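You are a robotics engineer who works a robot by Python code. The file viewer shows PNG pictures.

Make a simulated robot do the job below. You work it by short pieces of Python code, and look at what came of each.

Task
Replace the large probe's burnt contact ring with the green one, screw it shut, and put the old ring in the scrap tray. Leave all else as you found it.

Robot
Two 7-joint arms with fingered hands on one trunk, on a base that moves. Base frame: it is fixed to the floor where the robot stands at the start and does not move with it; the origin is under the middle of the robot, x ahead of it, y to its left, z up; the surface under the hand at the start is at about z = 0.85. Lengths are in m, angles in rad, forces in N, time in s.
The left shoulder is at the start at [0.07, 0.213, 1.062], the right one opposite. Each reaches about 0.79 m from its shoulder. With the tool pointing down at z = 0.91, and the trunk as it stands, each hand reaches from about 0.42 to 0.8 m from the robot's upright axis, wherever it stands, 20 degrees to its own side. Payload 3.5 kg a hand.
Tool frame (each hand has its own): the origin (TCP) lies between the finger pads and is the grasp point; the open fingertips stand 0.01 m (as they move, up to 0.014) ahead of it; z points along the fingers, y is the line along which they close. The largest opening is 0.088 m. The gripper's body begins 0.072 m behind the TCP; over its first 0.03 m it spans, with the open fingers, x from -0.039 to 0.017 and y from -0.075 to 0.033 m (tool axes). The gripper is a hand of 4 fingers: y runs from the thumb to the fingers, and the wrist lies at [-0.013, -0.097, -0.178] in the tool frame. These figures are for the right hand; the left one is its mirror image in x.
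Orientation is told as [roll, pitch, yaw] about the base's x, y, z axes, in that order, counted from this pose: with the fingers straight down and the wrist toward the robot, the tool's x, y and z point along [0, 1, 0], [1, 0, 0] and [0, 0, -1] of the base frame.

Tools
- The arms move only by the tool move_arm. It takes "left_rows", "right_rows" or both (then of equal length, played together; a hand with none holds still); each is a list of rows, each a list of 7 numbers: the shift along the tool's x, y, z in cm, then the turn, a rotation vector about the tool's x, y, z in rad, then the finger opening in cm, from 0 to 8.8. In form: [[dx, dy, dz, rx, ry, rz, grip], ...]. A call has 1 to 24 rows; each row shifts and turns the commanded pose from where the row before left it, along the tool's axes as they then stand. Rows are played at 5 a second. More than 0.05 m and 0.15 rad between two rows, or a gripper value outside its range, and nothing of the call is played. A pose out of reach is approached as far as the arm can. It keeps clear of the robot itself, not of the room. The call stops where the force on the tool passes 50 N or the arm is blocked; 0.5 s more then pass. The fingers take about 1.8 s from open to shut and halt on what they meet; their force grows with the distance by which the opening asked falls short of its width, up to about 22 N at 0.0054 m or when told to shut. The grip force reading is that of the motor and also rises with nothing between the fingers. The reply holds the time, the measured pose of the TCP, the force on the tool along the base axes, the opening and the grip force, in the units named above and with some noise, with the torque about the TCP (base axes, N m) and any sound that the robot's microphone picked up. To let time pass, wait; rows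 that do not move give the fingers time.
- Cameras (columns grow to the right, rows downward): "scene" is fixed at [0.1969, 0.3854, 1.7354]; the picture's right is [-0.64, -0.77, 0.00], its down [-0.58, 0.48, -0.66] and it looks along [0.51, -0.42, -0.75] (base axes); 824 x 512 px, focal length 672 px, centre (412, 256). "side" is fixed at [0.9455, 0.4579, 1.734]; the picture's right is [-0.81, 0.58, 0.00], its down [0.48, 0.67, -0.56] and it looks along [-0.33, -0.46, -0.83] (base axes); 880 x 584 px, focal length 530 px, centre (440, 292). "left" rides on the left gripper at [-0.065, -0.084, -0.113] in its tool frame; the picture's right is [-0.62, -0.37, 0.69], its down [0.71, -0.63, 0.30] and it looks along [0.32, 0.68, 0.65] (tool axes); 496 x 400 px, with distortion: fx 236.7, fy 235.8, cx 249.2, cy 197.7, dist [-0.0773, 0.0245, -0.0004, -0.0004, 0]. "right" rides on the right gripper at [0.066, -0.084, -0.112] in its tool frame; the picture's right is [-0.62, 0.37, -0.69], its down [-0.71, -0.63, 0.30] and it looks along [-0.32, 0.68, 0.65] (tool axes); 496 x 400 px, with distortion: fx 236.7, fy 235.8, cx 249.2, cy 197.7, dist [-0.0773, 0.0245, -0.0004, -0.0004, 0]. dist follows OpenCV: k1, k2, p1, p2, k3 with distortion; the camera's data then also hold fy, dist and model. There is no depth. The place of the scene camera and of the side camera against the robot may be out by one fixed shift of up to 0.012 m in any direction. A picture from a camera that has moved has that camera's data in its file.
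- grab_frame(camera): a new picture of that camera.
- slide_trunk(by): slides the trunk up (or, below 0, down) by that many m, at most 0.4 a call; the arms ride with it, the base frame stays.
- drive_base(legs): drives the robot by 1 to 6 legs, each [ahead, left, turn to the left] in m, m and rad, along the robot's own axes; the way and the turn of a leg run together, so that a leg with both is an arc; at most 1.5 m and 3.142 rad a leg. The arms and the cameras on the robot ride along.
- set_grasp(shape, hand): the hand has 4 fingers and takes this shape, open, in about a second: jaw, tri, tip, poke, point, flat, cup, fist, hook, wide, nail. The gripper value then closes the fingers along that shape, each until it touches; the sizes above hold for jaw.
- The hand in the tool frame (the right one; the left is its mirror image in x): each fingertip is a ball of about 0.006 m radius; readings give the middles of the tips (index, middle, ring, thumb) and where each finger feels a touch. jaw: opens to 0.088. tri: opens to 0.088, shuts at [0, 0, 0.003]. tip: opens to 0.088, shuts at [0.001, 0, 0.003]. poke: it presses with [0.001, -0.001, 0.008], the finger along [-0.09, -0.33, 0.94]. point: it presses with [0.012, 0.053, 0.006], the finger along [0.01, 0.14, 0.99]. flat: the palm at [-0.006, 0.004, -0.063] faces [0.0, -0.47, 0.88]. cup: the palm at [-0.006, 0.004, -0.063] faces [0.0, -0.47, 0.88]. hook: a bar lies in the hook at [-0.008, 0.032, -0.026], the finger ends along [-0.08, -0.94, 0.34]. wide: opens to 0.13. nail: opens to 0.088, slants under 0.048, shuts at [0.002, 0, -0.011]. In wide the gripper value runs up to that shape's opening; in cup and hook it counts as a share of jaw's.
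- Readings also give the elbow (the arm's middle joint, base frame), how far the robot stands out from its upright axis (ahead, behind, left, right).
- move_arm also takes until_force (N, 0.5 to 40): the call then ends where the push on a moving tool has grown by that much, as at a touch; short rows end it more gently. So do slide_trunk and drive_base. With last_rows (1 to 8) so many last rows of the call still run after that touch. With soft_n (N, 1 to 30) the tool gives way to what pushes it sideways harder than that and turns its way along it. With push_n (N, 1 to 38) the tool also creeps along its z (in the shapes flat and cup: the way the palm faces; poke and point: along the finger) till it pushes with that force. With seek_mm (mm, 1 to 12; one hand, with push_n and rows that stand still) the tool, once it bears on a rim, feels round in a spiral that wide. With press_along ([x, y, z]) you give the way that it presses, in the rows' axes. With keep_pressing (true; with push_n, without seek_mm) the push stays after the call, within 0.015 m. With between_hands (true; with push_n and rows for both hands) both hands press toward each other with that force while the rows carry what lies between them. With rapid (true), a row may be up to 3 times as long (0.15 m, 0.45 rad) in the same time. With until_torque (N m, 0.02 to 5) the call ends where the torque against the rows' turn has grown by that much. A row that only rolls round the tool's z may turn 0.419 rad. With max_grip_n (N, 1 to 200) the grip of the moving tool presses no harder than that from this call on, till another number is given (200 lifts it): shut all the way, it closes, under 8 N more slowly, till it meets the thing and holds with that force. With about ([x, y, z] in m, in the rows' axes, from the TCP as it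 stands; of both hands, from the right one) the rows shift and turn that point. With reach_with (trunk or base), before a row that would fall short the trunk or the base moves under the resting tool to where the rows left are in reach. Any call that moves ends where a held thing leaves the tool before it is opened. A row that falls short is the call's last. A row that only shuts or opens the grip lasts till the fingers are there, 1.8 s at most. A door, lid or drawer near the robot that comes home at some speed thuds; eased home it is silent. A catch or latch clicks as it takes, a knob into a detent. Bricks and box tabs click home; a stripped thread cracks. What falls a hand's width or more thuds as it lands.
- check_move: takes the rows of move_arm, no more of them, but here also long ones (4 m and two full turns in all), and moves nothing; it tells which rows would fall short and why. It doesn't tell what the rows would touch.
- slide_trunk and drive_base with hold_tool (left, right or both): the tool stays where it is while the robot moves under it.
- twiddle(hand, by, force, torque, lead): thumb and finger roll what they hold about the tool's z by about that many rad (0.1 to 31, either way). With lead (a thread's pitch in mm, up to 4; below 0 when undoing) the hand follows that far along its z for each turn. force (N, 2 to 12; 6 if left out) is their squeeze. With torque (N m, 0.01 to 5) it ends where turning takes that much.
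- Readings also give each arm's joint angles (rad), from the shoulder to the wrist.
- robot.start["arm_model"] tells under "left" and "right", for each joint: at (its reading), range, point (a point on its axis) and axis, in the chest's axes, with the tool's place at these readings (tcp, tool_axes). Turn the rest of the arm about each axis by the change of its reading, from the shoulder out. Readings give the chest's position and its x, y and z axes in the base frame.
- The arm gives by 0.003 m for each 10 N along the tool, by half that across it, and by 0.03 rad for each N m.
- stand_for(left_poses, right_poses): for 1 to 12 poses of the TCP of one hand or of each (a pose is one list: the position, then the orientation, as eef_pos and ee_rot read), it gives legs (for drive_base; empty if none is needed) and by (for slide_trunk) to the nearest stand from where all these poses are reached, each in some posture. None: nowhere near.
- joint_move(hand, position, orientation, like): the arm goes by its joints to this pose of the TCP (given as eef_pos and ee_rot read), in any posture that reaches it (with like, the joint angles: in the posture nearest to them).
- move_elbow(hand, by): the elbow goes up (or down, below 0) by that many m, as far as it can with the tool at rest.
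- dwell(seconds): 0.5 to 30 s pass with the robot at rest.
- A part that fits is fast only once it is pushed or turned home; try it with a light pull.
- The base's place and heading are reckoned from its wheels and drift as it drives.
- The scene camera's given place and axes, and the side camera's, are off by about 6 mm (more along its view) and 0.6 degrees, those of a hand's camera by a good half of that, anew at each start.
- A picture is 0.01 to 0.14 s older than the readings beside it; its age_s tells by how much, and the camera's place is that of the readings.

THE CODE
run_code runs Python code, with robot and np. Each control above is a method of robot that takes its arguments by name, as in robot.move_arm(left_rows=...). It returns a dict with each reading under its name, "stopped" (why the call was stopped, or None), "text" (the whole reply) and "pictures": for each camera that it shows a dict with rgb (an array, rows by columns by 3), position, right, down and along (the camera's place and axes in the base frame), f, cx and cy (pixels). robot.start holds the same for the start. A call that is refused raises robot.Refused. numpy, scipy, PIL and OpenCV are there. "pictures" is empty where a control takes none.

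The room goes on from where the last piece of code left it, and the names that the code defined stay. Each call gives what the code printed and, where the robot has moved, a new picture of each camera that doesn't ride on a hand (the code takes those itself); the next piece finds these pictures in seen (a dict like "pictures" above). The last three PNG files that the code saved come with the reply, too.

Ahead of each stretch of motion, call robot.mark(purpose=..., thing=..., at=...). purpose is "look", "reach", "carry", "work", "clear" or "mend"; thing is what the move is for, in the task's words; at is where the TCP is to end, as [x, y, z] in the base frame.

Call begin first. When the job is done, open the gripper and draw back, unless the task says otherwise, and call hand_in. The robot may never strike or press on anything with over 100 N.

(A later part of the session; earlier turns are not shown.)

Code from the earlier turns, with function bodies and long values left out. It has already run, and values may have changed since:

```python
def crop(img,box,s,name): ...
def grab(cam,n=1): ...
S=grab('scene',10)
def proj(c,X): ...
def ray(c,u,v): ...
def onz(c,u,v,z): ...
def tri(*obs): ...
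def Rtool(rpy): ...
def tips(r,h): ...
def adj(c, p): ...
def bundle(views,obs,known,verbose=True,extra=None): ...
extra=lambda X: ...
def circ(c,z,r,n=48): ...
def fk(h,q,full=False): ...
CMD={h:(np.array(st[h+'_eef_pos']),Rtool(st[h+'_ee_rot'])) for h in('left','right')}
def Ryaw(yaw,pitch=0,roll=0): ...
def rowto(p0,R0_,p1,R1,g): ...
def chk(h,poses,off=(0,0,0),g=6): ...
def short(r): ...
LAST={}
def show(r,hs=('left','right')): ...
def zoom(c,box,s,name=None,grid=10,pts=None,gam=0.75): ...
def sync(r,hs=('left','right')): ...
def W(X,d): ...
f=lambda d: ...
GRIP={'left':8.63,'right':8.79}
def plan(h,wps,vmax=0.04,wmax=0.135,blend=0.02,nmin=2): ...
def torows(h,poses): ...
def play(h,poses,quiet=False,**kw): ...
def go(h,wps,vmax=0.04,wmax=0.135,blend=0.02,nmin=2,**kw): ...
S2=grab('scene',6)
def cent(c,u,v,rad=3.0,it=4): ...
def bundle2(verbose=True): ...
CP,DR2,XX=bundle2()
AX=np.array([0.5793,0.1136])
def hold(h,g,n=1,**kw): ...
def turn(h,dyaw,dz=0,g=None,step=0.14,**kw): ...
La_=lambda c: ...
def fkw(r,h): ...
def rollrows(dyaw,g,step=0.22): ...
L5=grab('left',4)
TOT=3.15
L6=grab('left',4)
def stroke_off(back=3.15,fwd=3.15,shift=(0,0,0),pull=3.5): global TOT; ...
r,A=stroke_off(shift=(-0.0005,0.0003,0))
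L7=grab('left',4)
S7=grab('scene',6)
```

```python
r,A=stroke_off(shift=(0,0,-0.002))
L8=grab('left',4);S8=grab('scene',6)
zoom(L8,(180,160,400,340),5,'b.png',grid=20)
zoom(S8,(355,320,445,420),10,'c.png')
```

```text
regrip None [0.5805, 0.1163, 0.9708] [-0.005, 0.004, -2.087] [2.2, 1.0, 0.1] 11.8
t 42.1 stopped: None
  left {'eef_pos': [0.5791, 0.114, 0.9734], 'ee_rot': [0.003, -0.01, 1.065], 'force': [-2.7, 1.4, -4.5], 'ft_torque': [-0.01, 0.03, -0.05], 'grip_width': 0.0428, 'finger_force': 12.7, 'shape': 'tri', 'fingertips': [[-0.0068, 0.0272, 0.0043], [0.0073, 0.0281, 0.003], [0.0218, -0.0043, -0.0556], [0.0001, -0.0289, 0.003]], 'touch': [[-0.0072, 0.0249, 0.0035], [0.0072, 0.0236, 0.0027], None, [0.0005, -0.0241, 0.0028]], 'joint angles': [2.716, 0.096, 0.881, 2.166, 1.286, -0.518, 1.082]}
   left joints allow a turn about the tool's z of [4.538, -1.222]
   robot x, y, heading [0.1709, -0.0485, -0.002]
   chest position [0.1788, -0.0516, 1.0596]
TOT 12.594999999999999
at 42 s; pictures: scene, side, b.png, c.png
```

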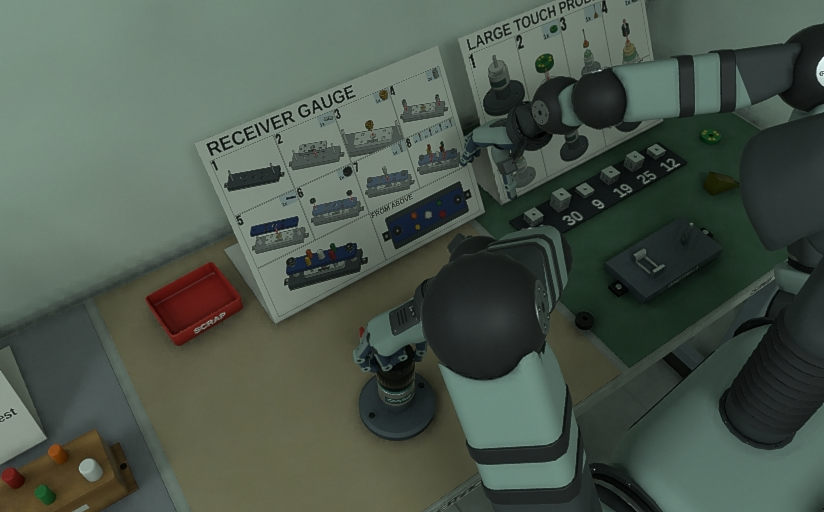

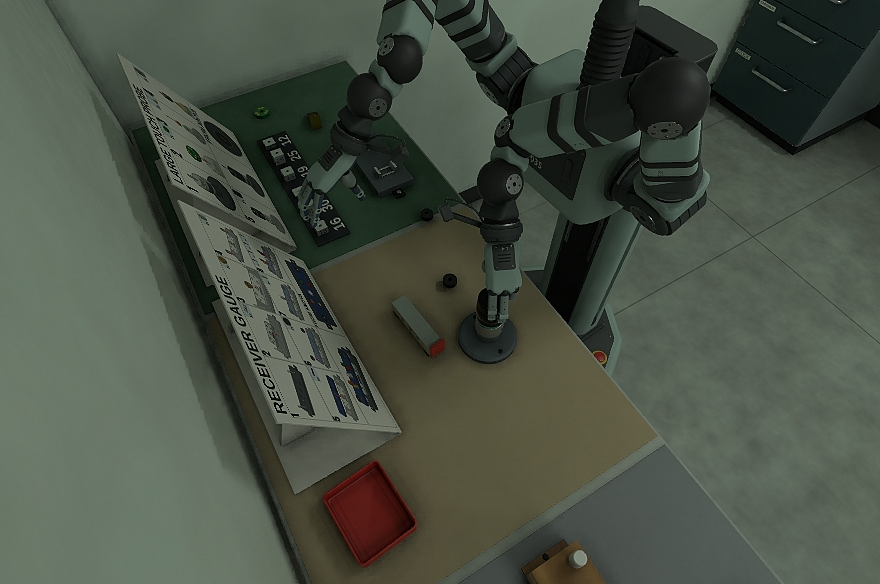

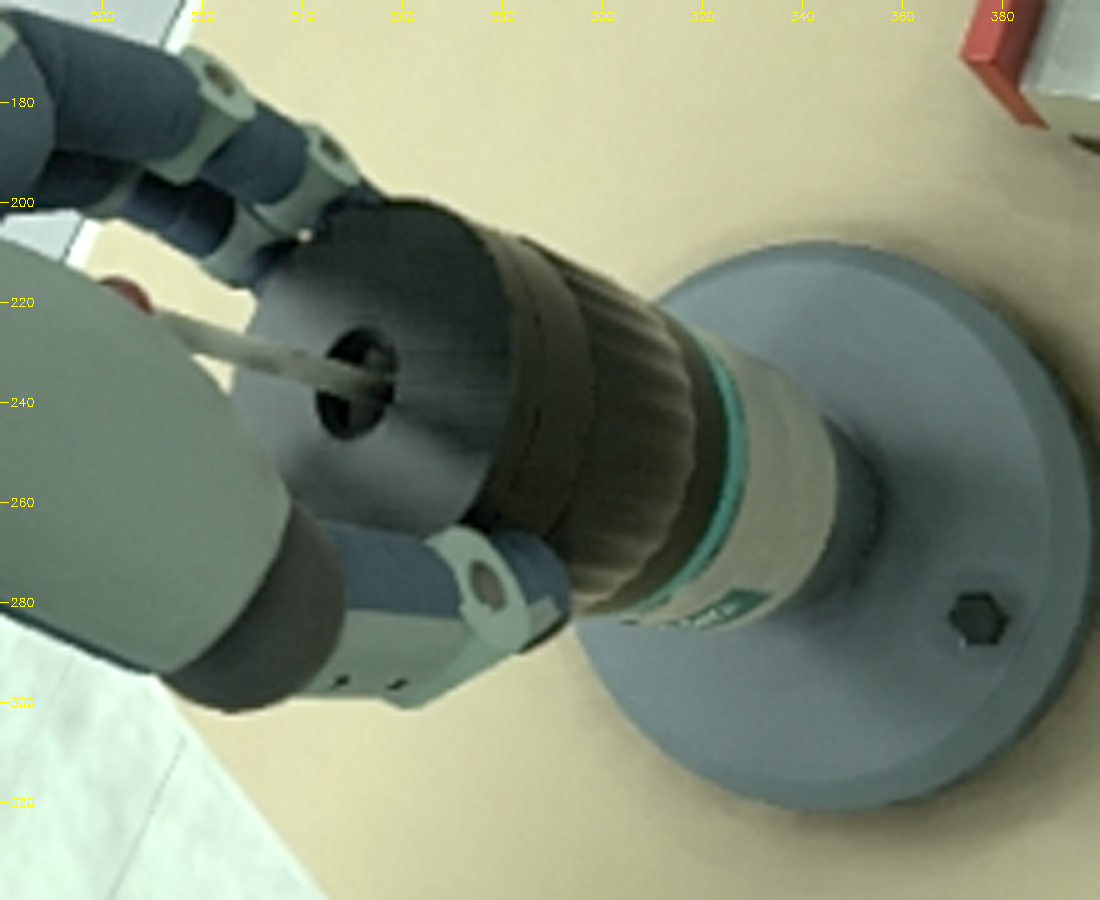

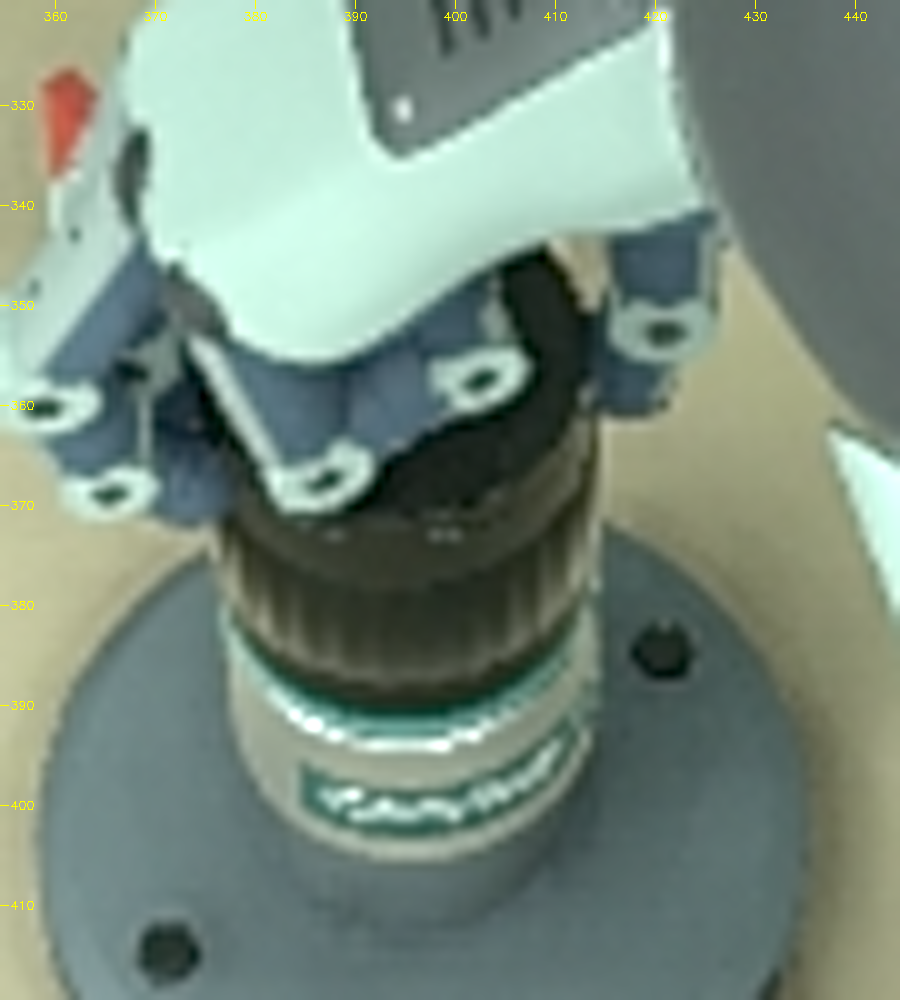

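```python
r,A=stroke_off(shift=(0,0,-0.001))
L9=grab('left',4);S9=grab('scene',6)
zoom(L9,(180,160,400,340),5,'b.png',grid=20)
zoom(S9,(355,320,445,420),10,'c.png')
```

```text
regrip None [0.5803, 0.1132, 0.9735] [-0.006, 0.001, -2.083] [1.5, 0.0, 0.2] 9.0
t 50.4 stopped: None
  left {'eef_pos': [0.5781, 0.1144, 0.9756], 'ee_rot': [0.005, -0.005, 1.068], 'force': [-1.7, 2.9, -4.0], 'ft_torque': [-0.02, 0.01, -0.04], 'grip_width': 0.0425, 'finger_force': 11.0, 'shape': 'tri', 'fingertips': [[-0.0072, 0.028, 0.0035], [0.0078, 0.0264, 0.0041], [0.0213, -0.0038, -0.0545], [0.0001, -0.0289, 0.003]], 'touch': [[-0.0071, 0.0243, 0.0035], [0.0067, 0.0243, 0.0042], None, [-0.0001, -0.0255, 0.003]], 'joint angles': [2.693, 0.115, 0.911, 2.157, 1.333, -0.515, 1.07]}
   left joints allow a turn about the tool's z of [4.538, -1.222]
   robot x, y, heading [0.1709, -0.0485, -0.002]
   chest position [0.1783, -0.0499, 1.06]
TOT 15.745999999999999
at 50 s; pictures: scene, side, b.png, c.png
```

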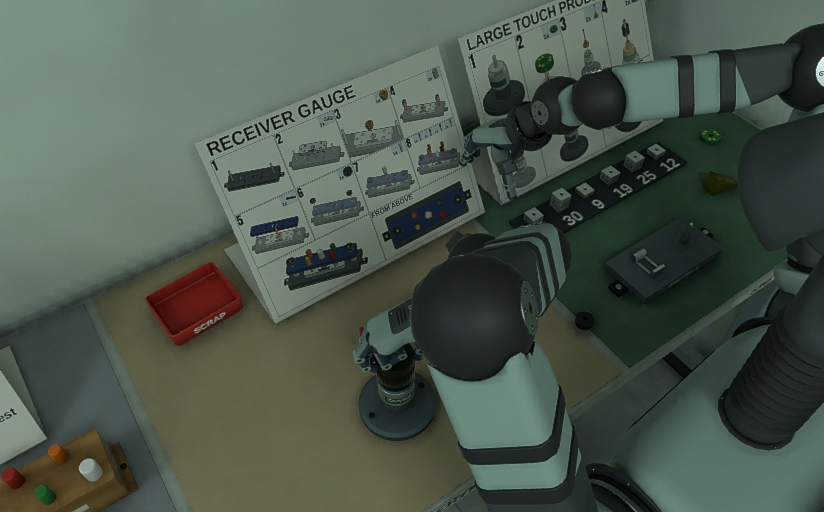

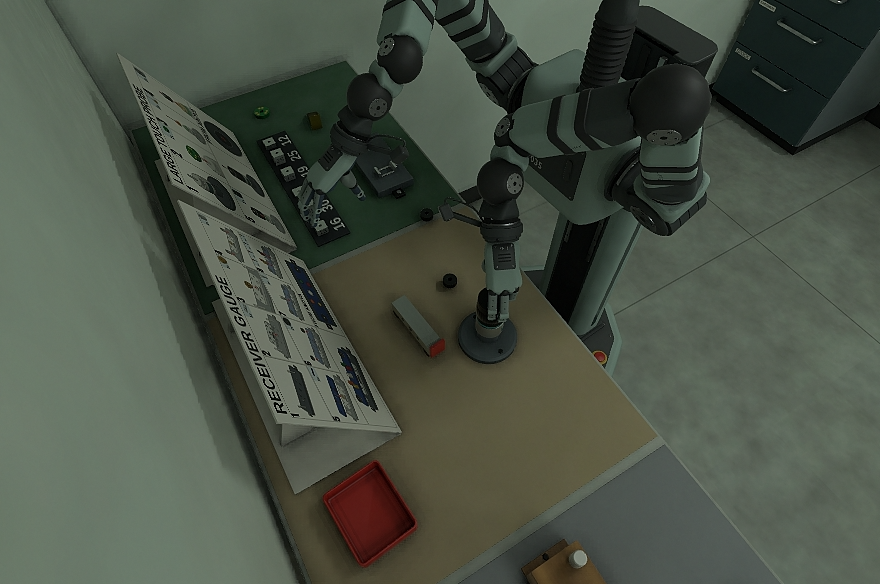

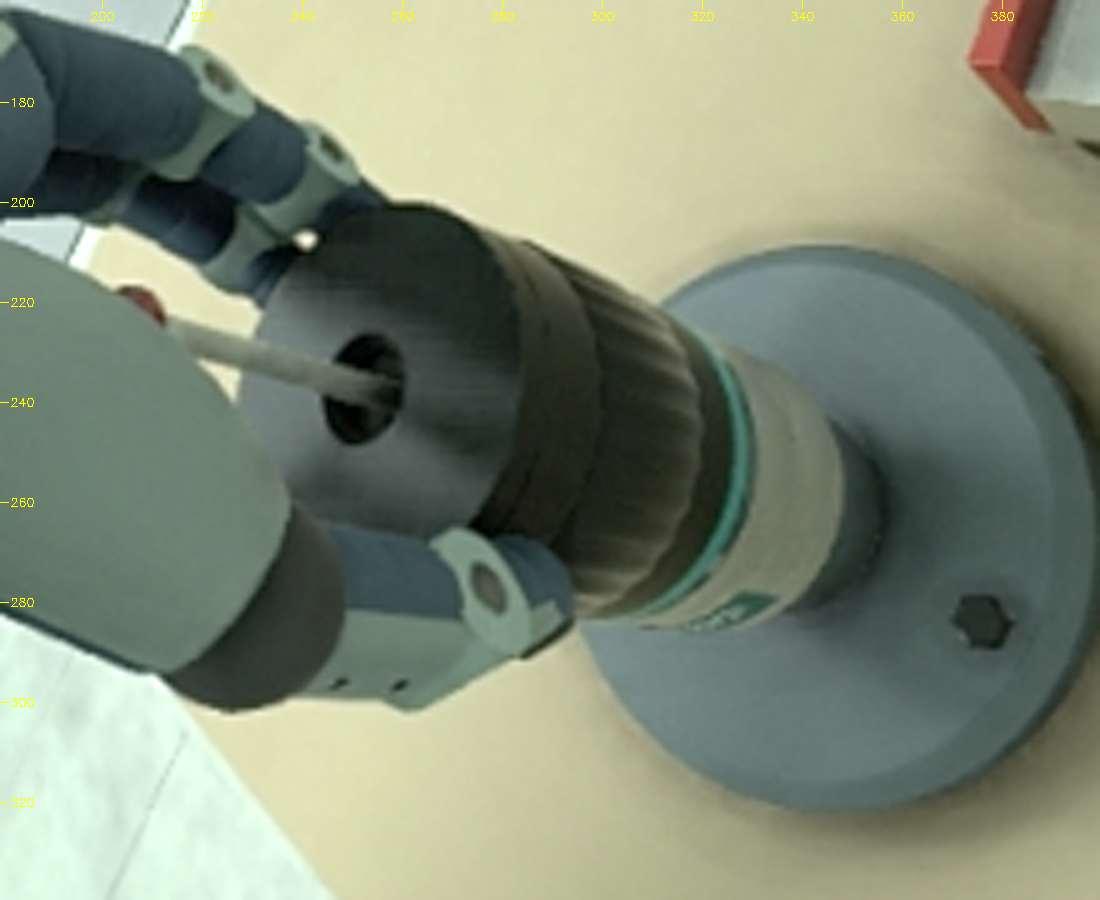

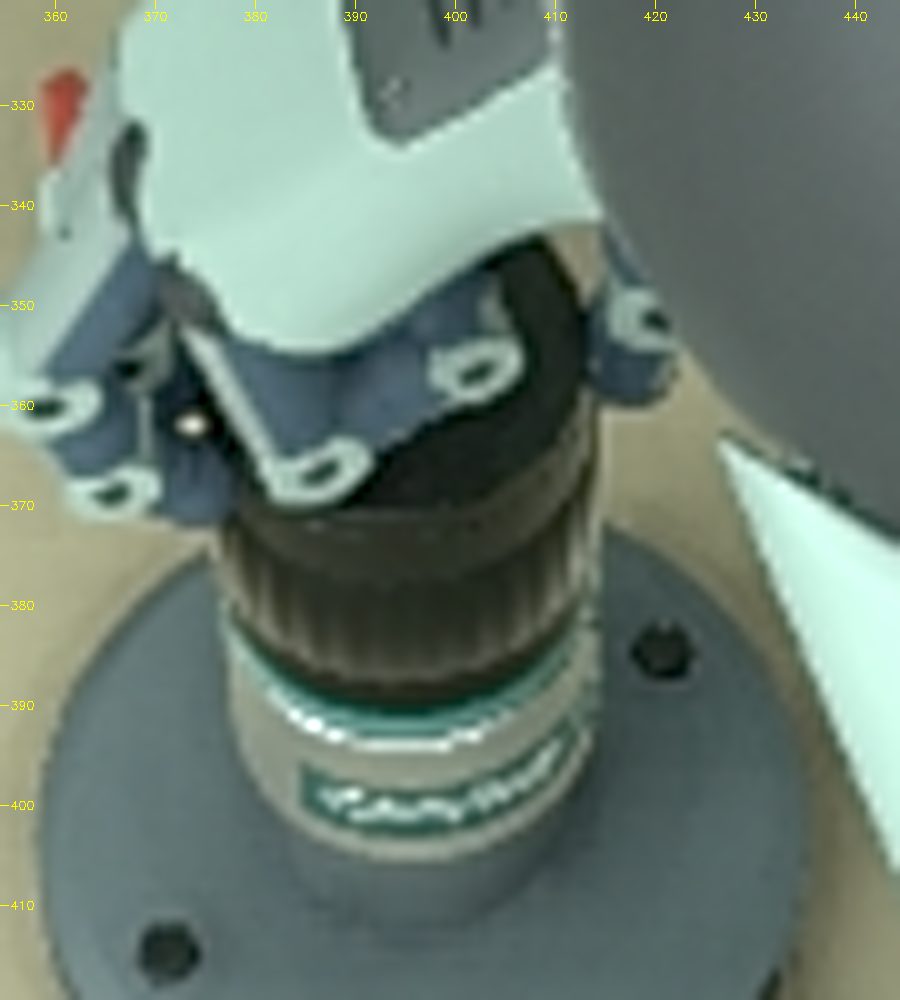

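```python
r,A=stroke_off(shift=(0,0,-0.003))
L10=grab('left',4);S10=grab('scene',6)
zoom(L10,(180,160,400,340),5,'b.png',grid=20)
zoom(S10,(355,320,445,420),10,'c.png')
```

```text
regrip None [0.5802, 0.1143, 0.9741] [-0.008, 0.0, -2.08] [1.3, 0.8, 0.2] 10.3
t 58.7 stopped: None
  left {'eef_pos': [0.5791, 0.1154, 0.976], 'ee_rot': [0.0, -0.007, 1.07], 'force': [-3.0, 2.8, -2.4], 'ft_torque': [0.02, -0.03, -0.09], 'grip_width': 0.0425, 'finger_force': 10.8, 'shape': 'tri', 'fingertips': [[-0.0074, 0.0286, 0.0028], [0.0067, 0.0281, 0.0027], [0.0214, -0.0043, -0.0551], [0.0013, -0.0289, 0.0031]], 'touch': [[-0.0059, 0.0249, 0.0028], [0.0062, 0.0234, 0.0024], None, [0.001, -0.0248, 0.0024]], 'joint angles': [2.714, 0.105, 0.887, 2.161, 1.299, -0.52, 1.075]}
   left joints allow a turn about the tool's z of [4.538, -1.222]
   robot x, y, heading [0.1709, -0.0485, -0.002]
   chest position [0.1782, -0.0511, 1.0594]
TOT 18.896
at 59 s; pictures: scene, side, b.png, c.png
```

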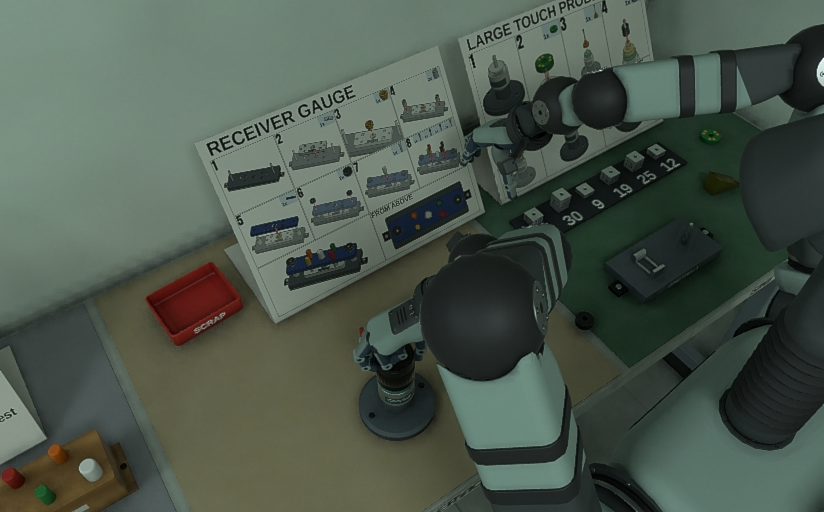

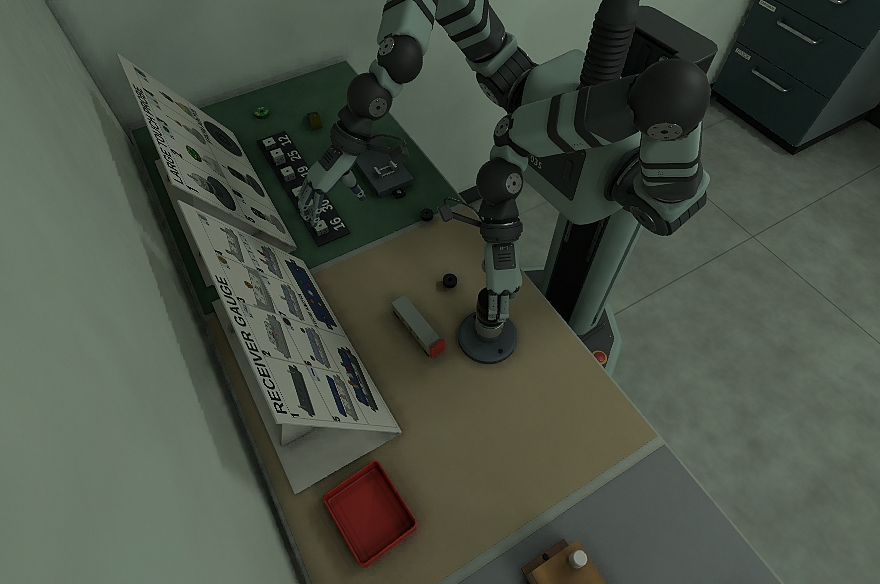

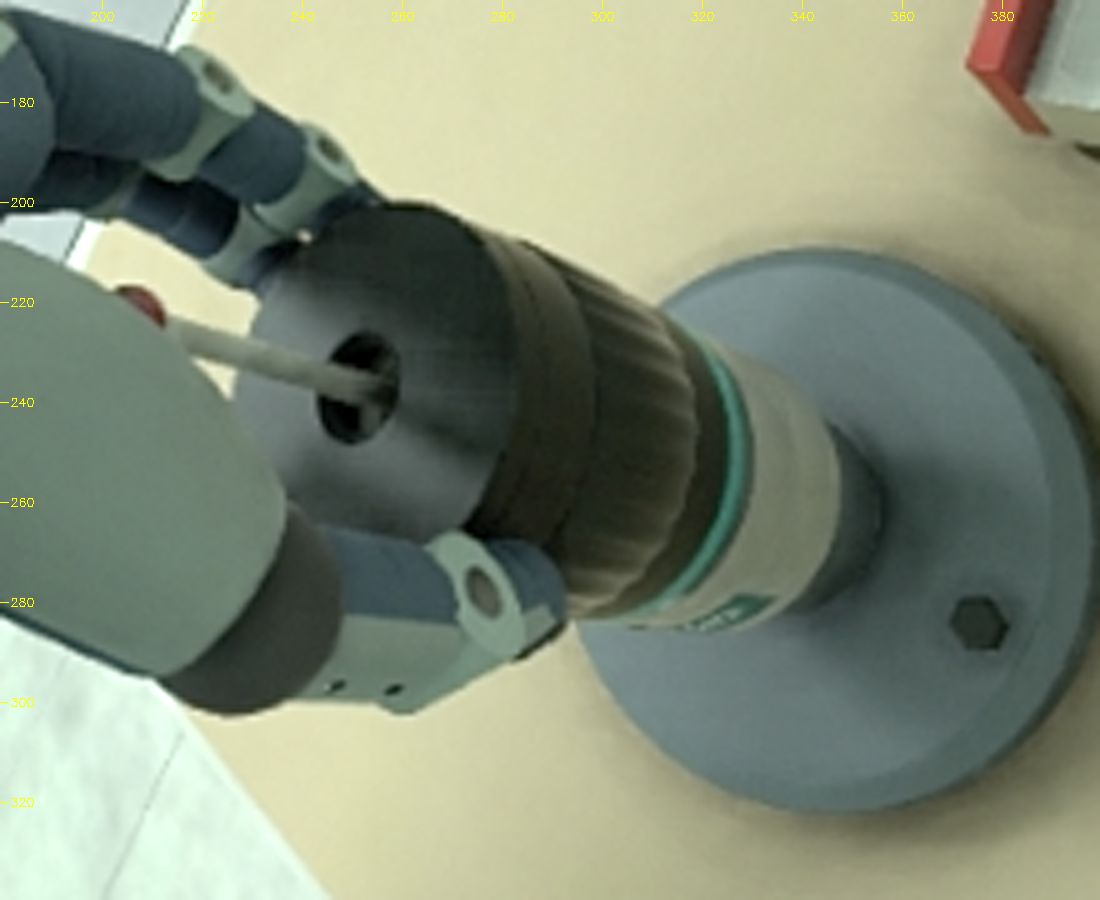

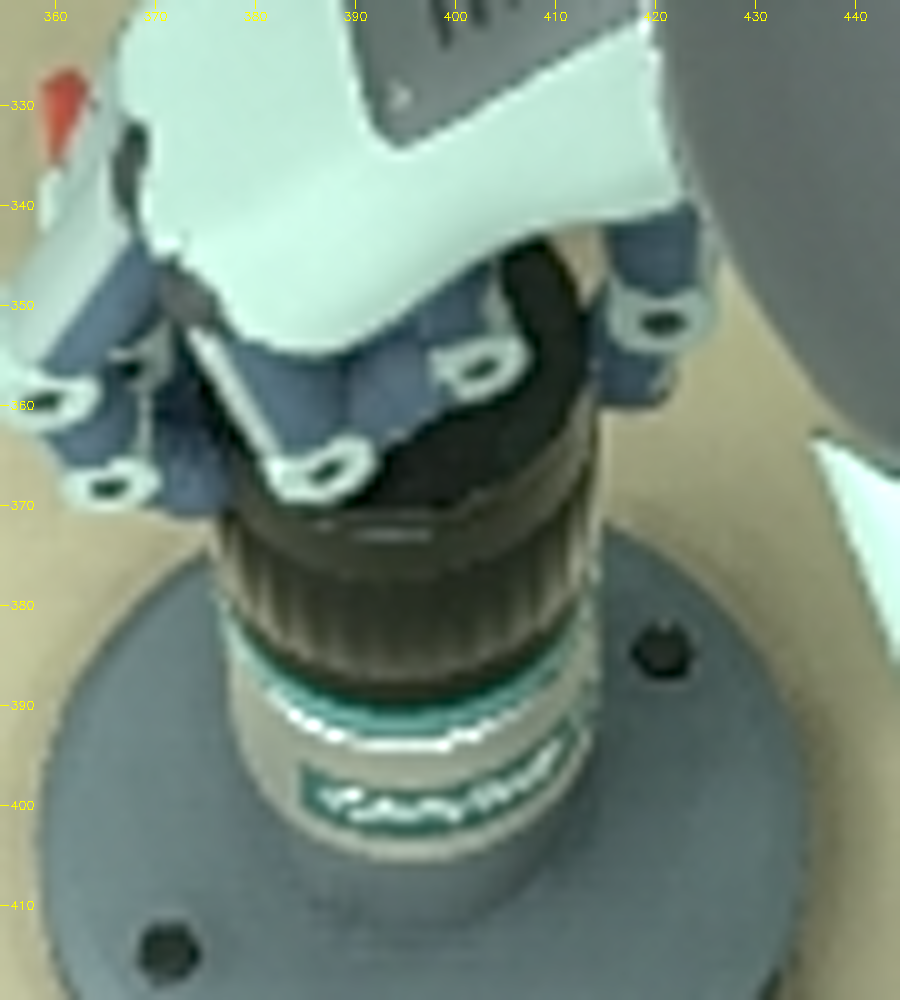

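```python
def caprise(c):
    out=[]
    for u in range(391,401):
        g=c['rgb'][384:398,u,1];i=np.argmin(g[:9]);lo=g[i];hi=g[i:i+5].max();hi=min(hi,lo+55)
        th=(lo+hi)/2;j=i
        while g[j+1]<th:j+=1
        out.append(384+j+(th-g[j])/(g[j+1]-g[j]))
    return np.mean(out)
Sa=adj(S,CP['scene']);pp=lambda z:proj(Sa,W(np.r_[AX+[-0.02,0.016],z],DR2))[1]
k=(pp(0.92)-pp(0.93))/10;print('px/mm',k)
for n,c in [('0',S2),('1.5',S7),('2',S8),('2.5',S9),('3',S10)]: print(n,caprise(c),(caprise(S2)-caprise(c))/k, c['rgb'][386:396,396,1].round())
```

```text
px/mm 0.37559818121703187
0 392.41100188753154 0.0 [20. 25. 29. 23. 14. 14. 21. 58. 70. 72.]
1.5 391.7157162568108 1.8511421659919105 [ 21.  26.  29.  14.  12.  17.  43.  69. 108.  67.]
2 391.3811957563356 2.7417761392216997 [ 23.  28.  17.  12.  13.  22.  59.  63. 108.  68.]
2.5 391.11983223916354 3.437635518319832 [ 25.  27.  13.  13.  13.  25.  66.  56. 110.  68.]
3 390.80763662764696 4.268831267204968 [ 26.  25.  13.  13.  14.  36.  65.  55. 114.  69.]
at 59 s; pictures: none, as the robot has not moved
```

```python
r,A=stroke_off(shift=(0,0,-0.002))
L11=grab('left',4);S11=grab('scene',6)
print((caprise(S2)-caprise(S11))/k)
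zoom(L11,(180,160,400,340),5,'b.png',grid=20)
```

```text
regrip None [0.5815, 0.1137, 0.9746] [-0.007, 0.001, -2.072] [0.3, 0.4, -0.6] 11.7
t 67.0 stopped: None
  left {'eef_pos': [0.5803, 0.1119, 0.9846], 'ee_rot': [0.009, -0.004, 1.08], 'force': [0.0, -0.2, -0.7], 'ft_torque': [0.01, 0.06, -0.03], 'grip_width': 0.0428, 'finger_force': 11.7, 'shape': 'tri', 'fingertips': [[-0.0066, 0.0279, 0.0027], [0.0071, 0.0269, 0.0032], [0.0221, -0.0042, -0.055], [0.0002, -0.0287, 0.0026]], 'touch': [[-0.006, 0.0243, 0.0026], [0.0059, 0.0237, 0.0024], None, [-0.0014, -0.0249, 0.0021]], 'joint angles': [2.704, 0.115, 0.916, 2.124, 1.354, -0.545, 1.033]}
   left joints allow a turn about the tool's z of [4.712, -1.047]
   robot x, y, heading [0.171, -0.0485, -0.002]
   chest position [0.179, -0.0527, 1.0605]
TOT 22.048000000000002
20.277680602775625
at 67 s; pictures: scene, side, b.png
```

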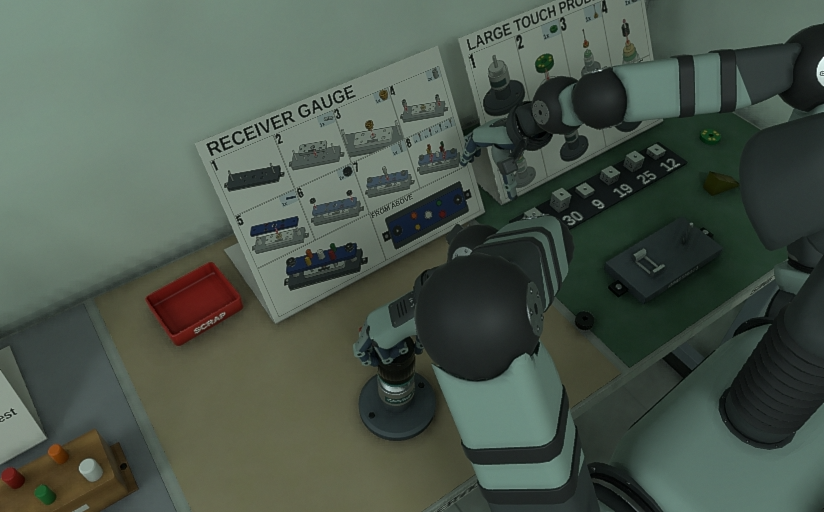

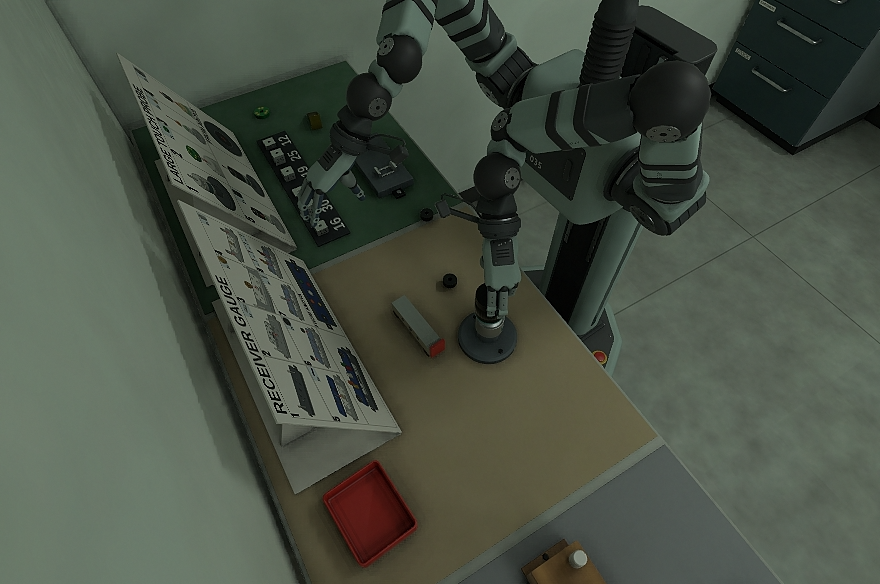

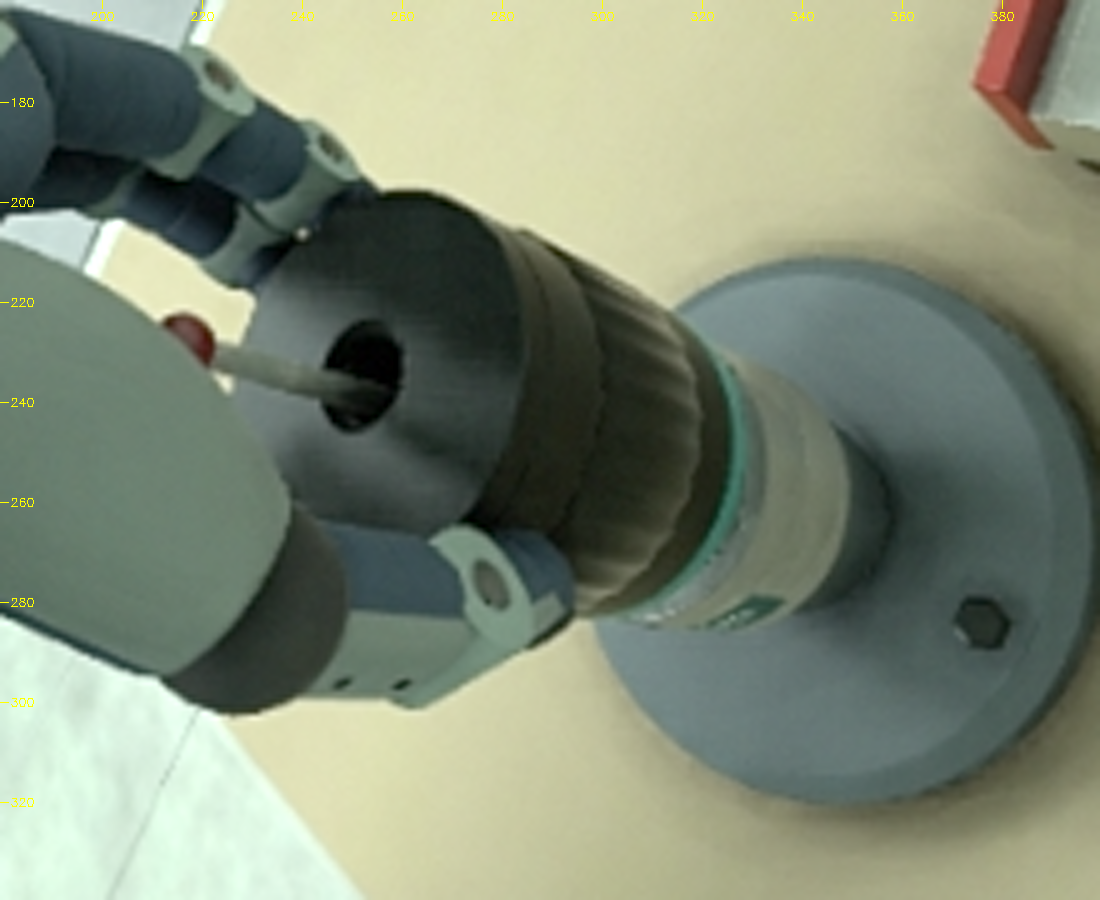

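```python
c=La_(L11)
hc=onz(c,252.3,234.8,0.9925);bl=onz(c,216.5,227.7,1.0196);print(hc,bl)
sync(r,('left',));GRIP['left']=4.0
p0=CMD['left'][0];d=np.clip((bl-hc)[:2],-0.002,0.002);print(d)
CAPSPOT=np.array([0.57,0.31]);YC=0.4
robot.mark(purpose='carry',thing="large probe's cap",at=[CAPSPOT[0],CAPSPOT[1],0.899])
xy=p0[:2]+d
ps=plan('left',[(np.r_[xy,0.995],Ryaw(1.08),4.0),(np.r_[xy,1.085],Ryaw(1.08),4.0)],vmax=0.014,blend=0.004)
r=play('left',ps)
L12=grab('left',4);S12=grab('scene',6);D12=grab('side',6)
zoom(L12,(180,160,440,360),4,'a.png',grid=20)
zoom(S12,(355,320,445,420),10,'b.png')
zoom(D12,(445,270,535,370),10,'c.png')
```

```text
[0.58   0.1129 0.9925] [0.5779 0.1146 1.0196]
[-0.002   0.0017]
t 69.6 stopped: None
  left {'eef_pos': [0.579, 0.1158, 1.0857], 'ee_rot': [-0.006, 0.002, 1.079], 'force': [0.2, -0.9, -0.5], 'ft_torque': [0.02, -0.01, 0.0], 'grip_width': 0.0428, 'finger_force': 12.4, 'shape': 'tri', 'fingertips': [[-0.0066, 0.0279, 0.0027], [0.0071, 0.0269, 0.0032], [0.0221, -0.0042, -0.055], [0.0002, -0.0287, 0.0026]], 'touch': [[-0.0069, 0.0232, 0.0028], [0.0064, 0.0244, 0.0034], None, [-0.001, -0.0239, 0.0015]], 'joint angles': [2.969, 0.052, 0.798, 1.918, 1.377, -0.782, 0.684]}
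   left joints allow a turn about the tool's z of [5.061, -0.524]
   robot x, y, heading [0.171, -0.0485, -0.002]
   chest position [0.1787, -0.0516, 1.0588]
  cmd [0.5783 0.1136 1.085 ] err [0.0007 0.0022 0.0007]
at 70 s; pictures: scene, side, a.png, b.png, c.png
```

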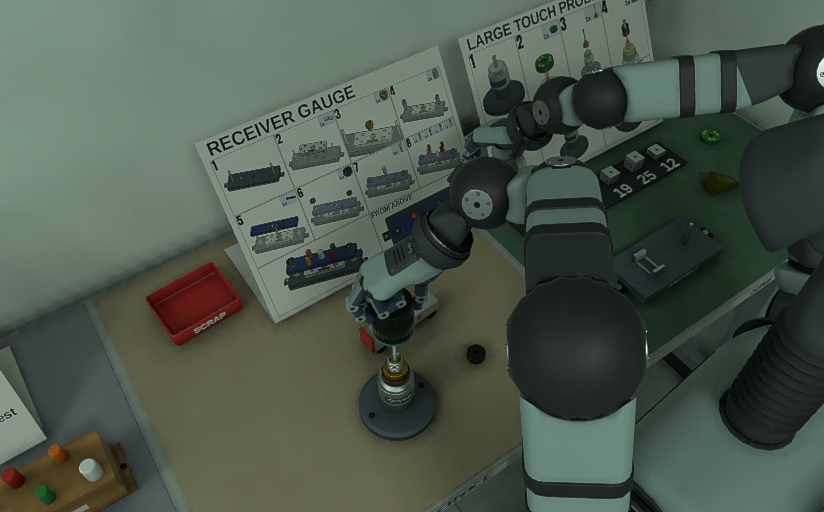

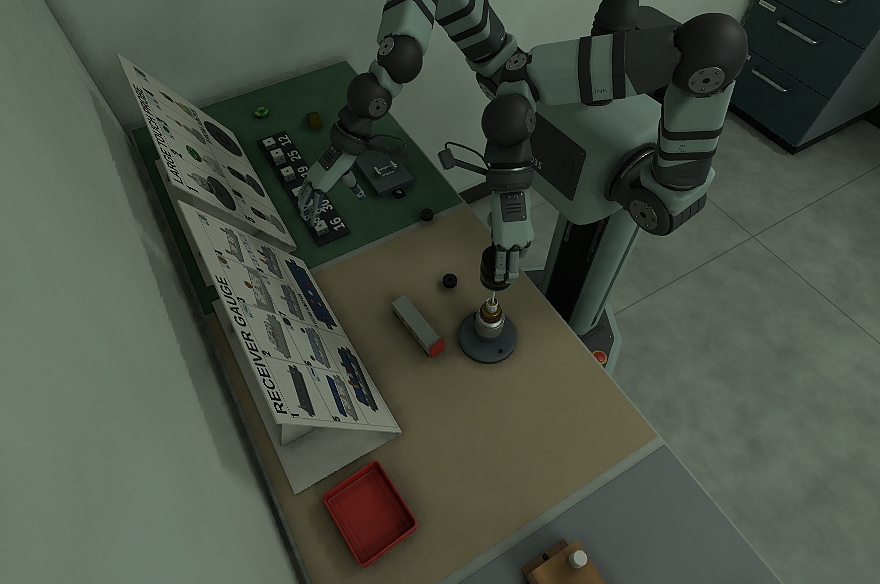

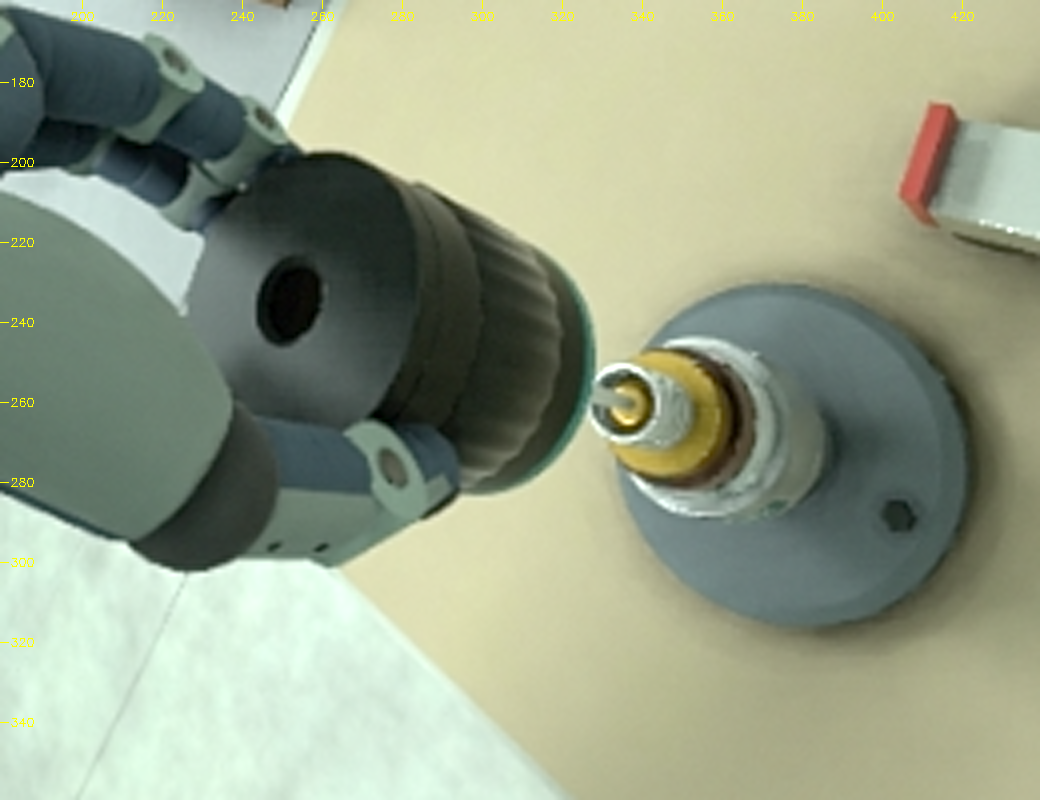

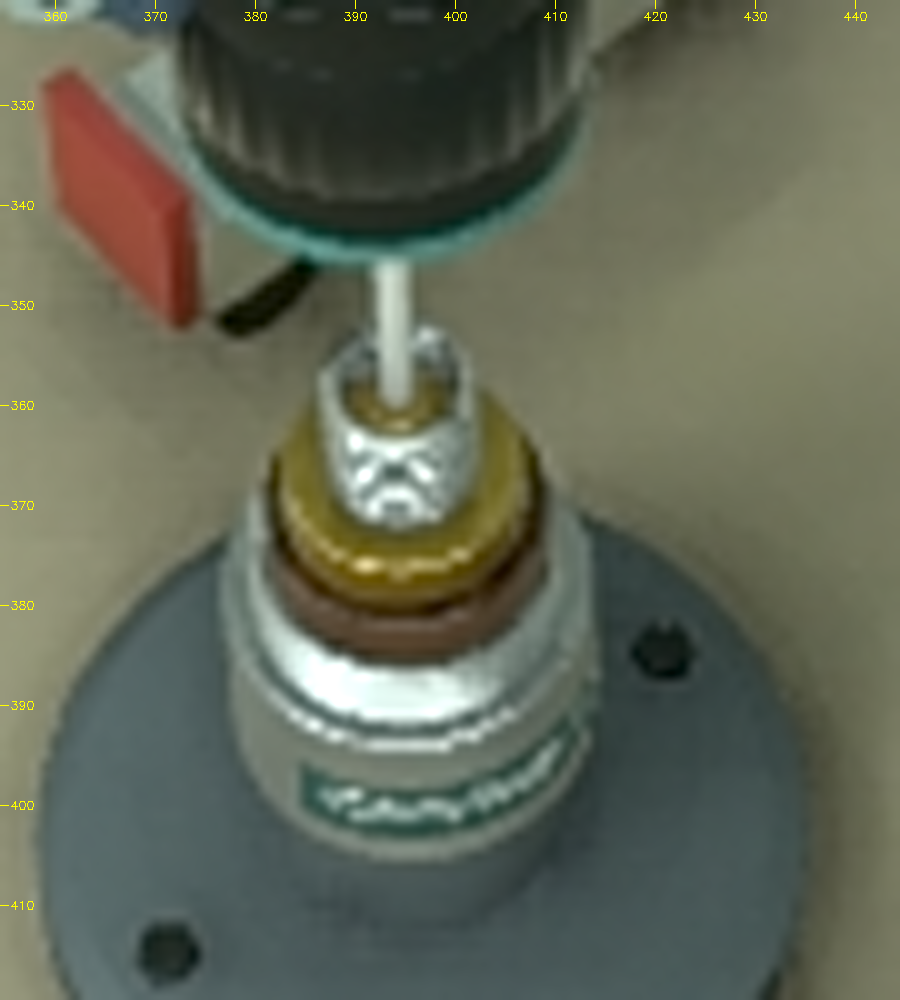

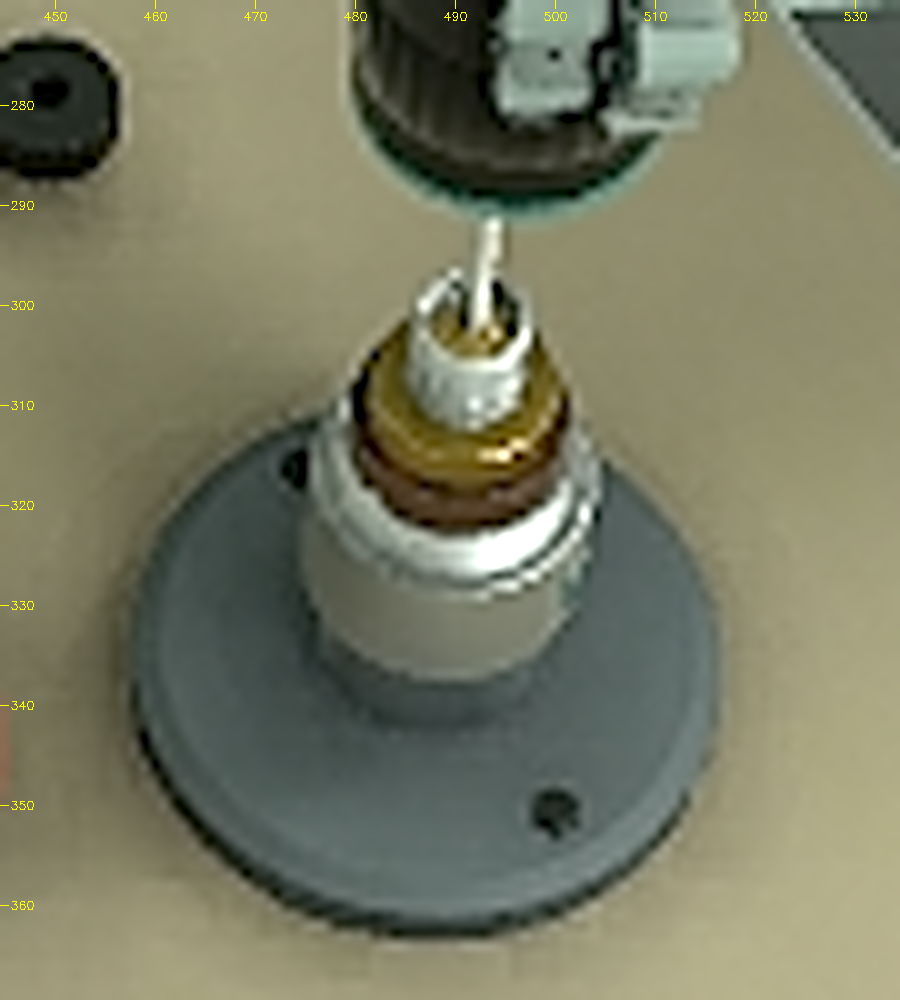

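```python
ps=plan('left',[(np.r_[0.575,0.20,1.085],Ryaw(0.85),4.0),(np.r_[CAPSPOT,0.98],Ryaw(YC),4.0),(np.r_[CAPSPOT,0.907],Ryaw(YC),4.0)],vmax=0.035,blend=0.04)
print(len(ps),short(robot.check_move(left_rows=torows('left',ps))))
r=play('left',ps)
def lower(h,dz,F,step=0.003,**kw):
    p,Rm=CMD[h];n=int(np.ceil(abs(dz)/step))
    return play(h,[(p+[0,0,-dz*(i+1)/n],Rm,GRIP[h]) for i in range(n)],until_force=F,**kw)
r=lower('left',0.015,2.5)
rcap=r
L13=grab('left',4)
zoom(L13,(180,160,440,360),4,'a.png',grid=20)
```

```text
11 left hand would fall short: row 3, 8 (row 3: joint 1, 5 at its end (1 is at the shoulder); short by 0.011 m and 0.035 rad; another
t 70.7 stopped: None
  left {'eef_pos': [0.5776, 0.1829, 1.0821], 'ee_rot': [-0.003, 0.0, 0.902], 'force': [0.6, 0.1, -0.7], 'ft_torque': [-0.01, 0.02, 0.0], 'grip_width': 0.0426, 'finger_force': 10.7, 'shape': 'tri', 'fingertips': [[-0.0066, 0.0279, 0.0027], [0.0071, 0.0269, 0.0032], [0.0221, -0.0042, -0.055], [0.0013, -0.0295, 0.0025]], 'touch': [[-0.0073, 0.0243, 0.0028], [0.0058, 0.0235, 0.0037], None, [-0.0006, -0.0249, 0.0023]], 'joint angles': [2.972, 0.363, 0.813, 2.07, 1.447, -0.552, 0.482]}
   left hand out of reach, approached as far as the arm can row 3 (row 3: joint 1, 5 at its end (1 is at the shoulder); short by 0.008 m and 0.017 rad)
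   left joints allow a turn about the tool's z of [4.887, -1.047]
   robot x, y, heading [0.171, -0.0485, -0.002]
   chest position [0.1779, -0.052, 1.0593]
  cmd [0.57  0.31  0.907] err [ 0.0076 -0.1271  0.1751]
t 72.0 stopped: None
  left {'eef_pos': [0.577, 0.1825, 1.0665], 'ee_rot': [-0.006, -0.002, 0.9], 'force': [-0.6, -0.3, -0.6], 'ft_torque': [-0.02, -0.01, 0.01], 'grip_width': 0.0426, 'finger_force': 11.3, 'shape': 'tri', 'fingertips': [[-0.0066, 0.0279, 0.0027], [0.0071, 0.0269, 0.0032], [0.0221, -0.0042, -0.055], [-0.0006, -0.0289, 0.0023]], 'touch': [[-0.0078, 0.0244, 0.0032], [0.0057, 0.024, 0.0025], None, [-0.0008, -0.0251, 0.0017]], 'joint angles': [2.951, 0.375, 0.817, 2.122, 1.424, -0.518, 0.541]}
   left joints allow a turn about the tool's z of [4.712, -1.047]
   robot x, y, heading [0.171, -0.0485, -0.002]
   chest position [0.1776, -0.0511, 1.0592]
  cmd [0.57  0.31  0.892] err [ 0.007  -0.1275  0.1745]
at 72 s; pictures: scene, side, a.png
```

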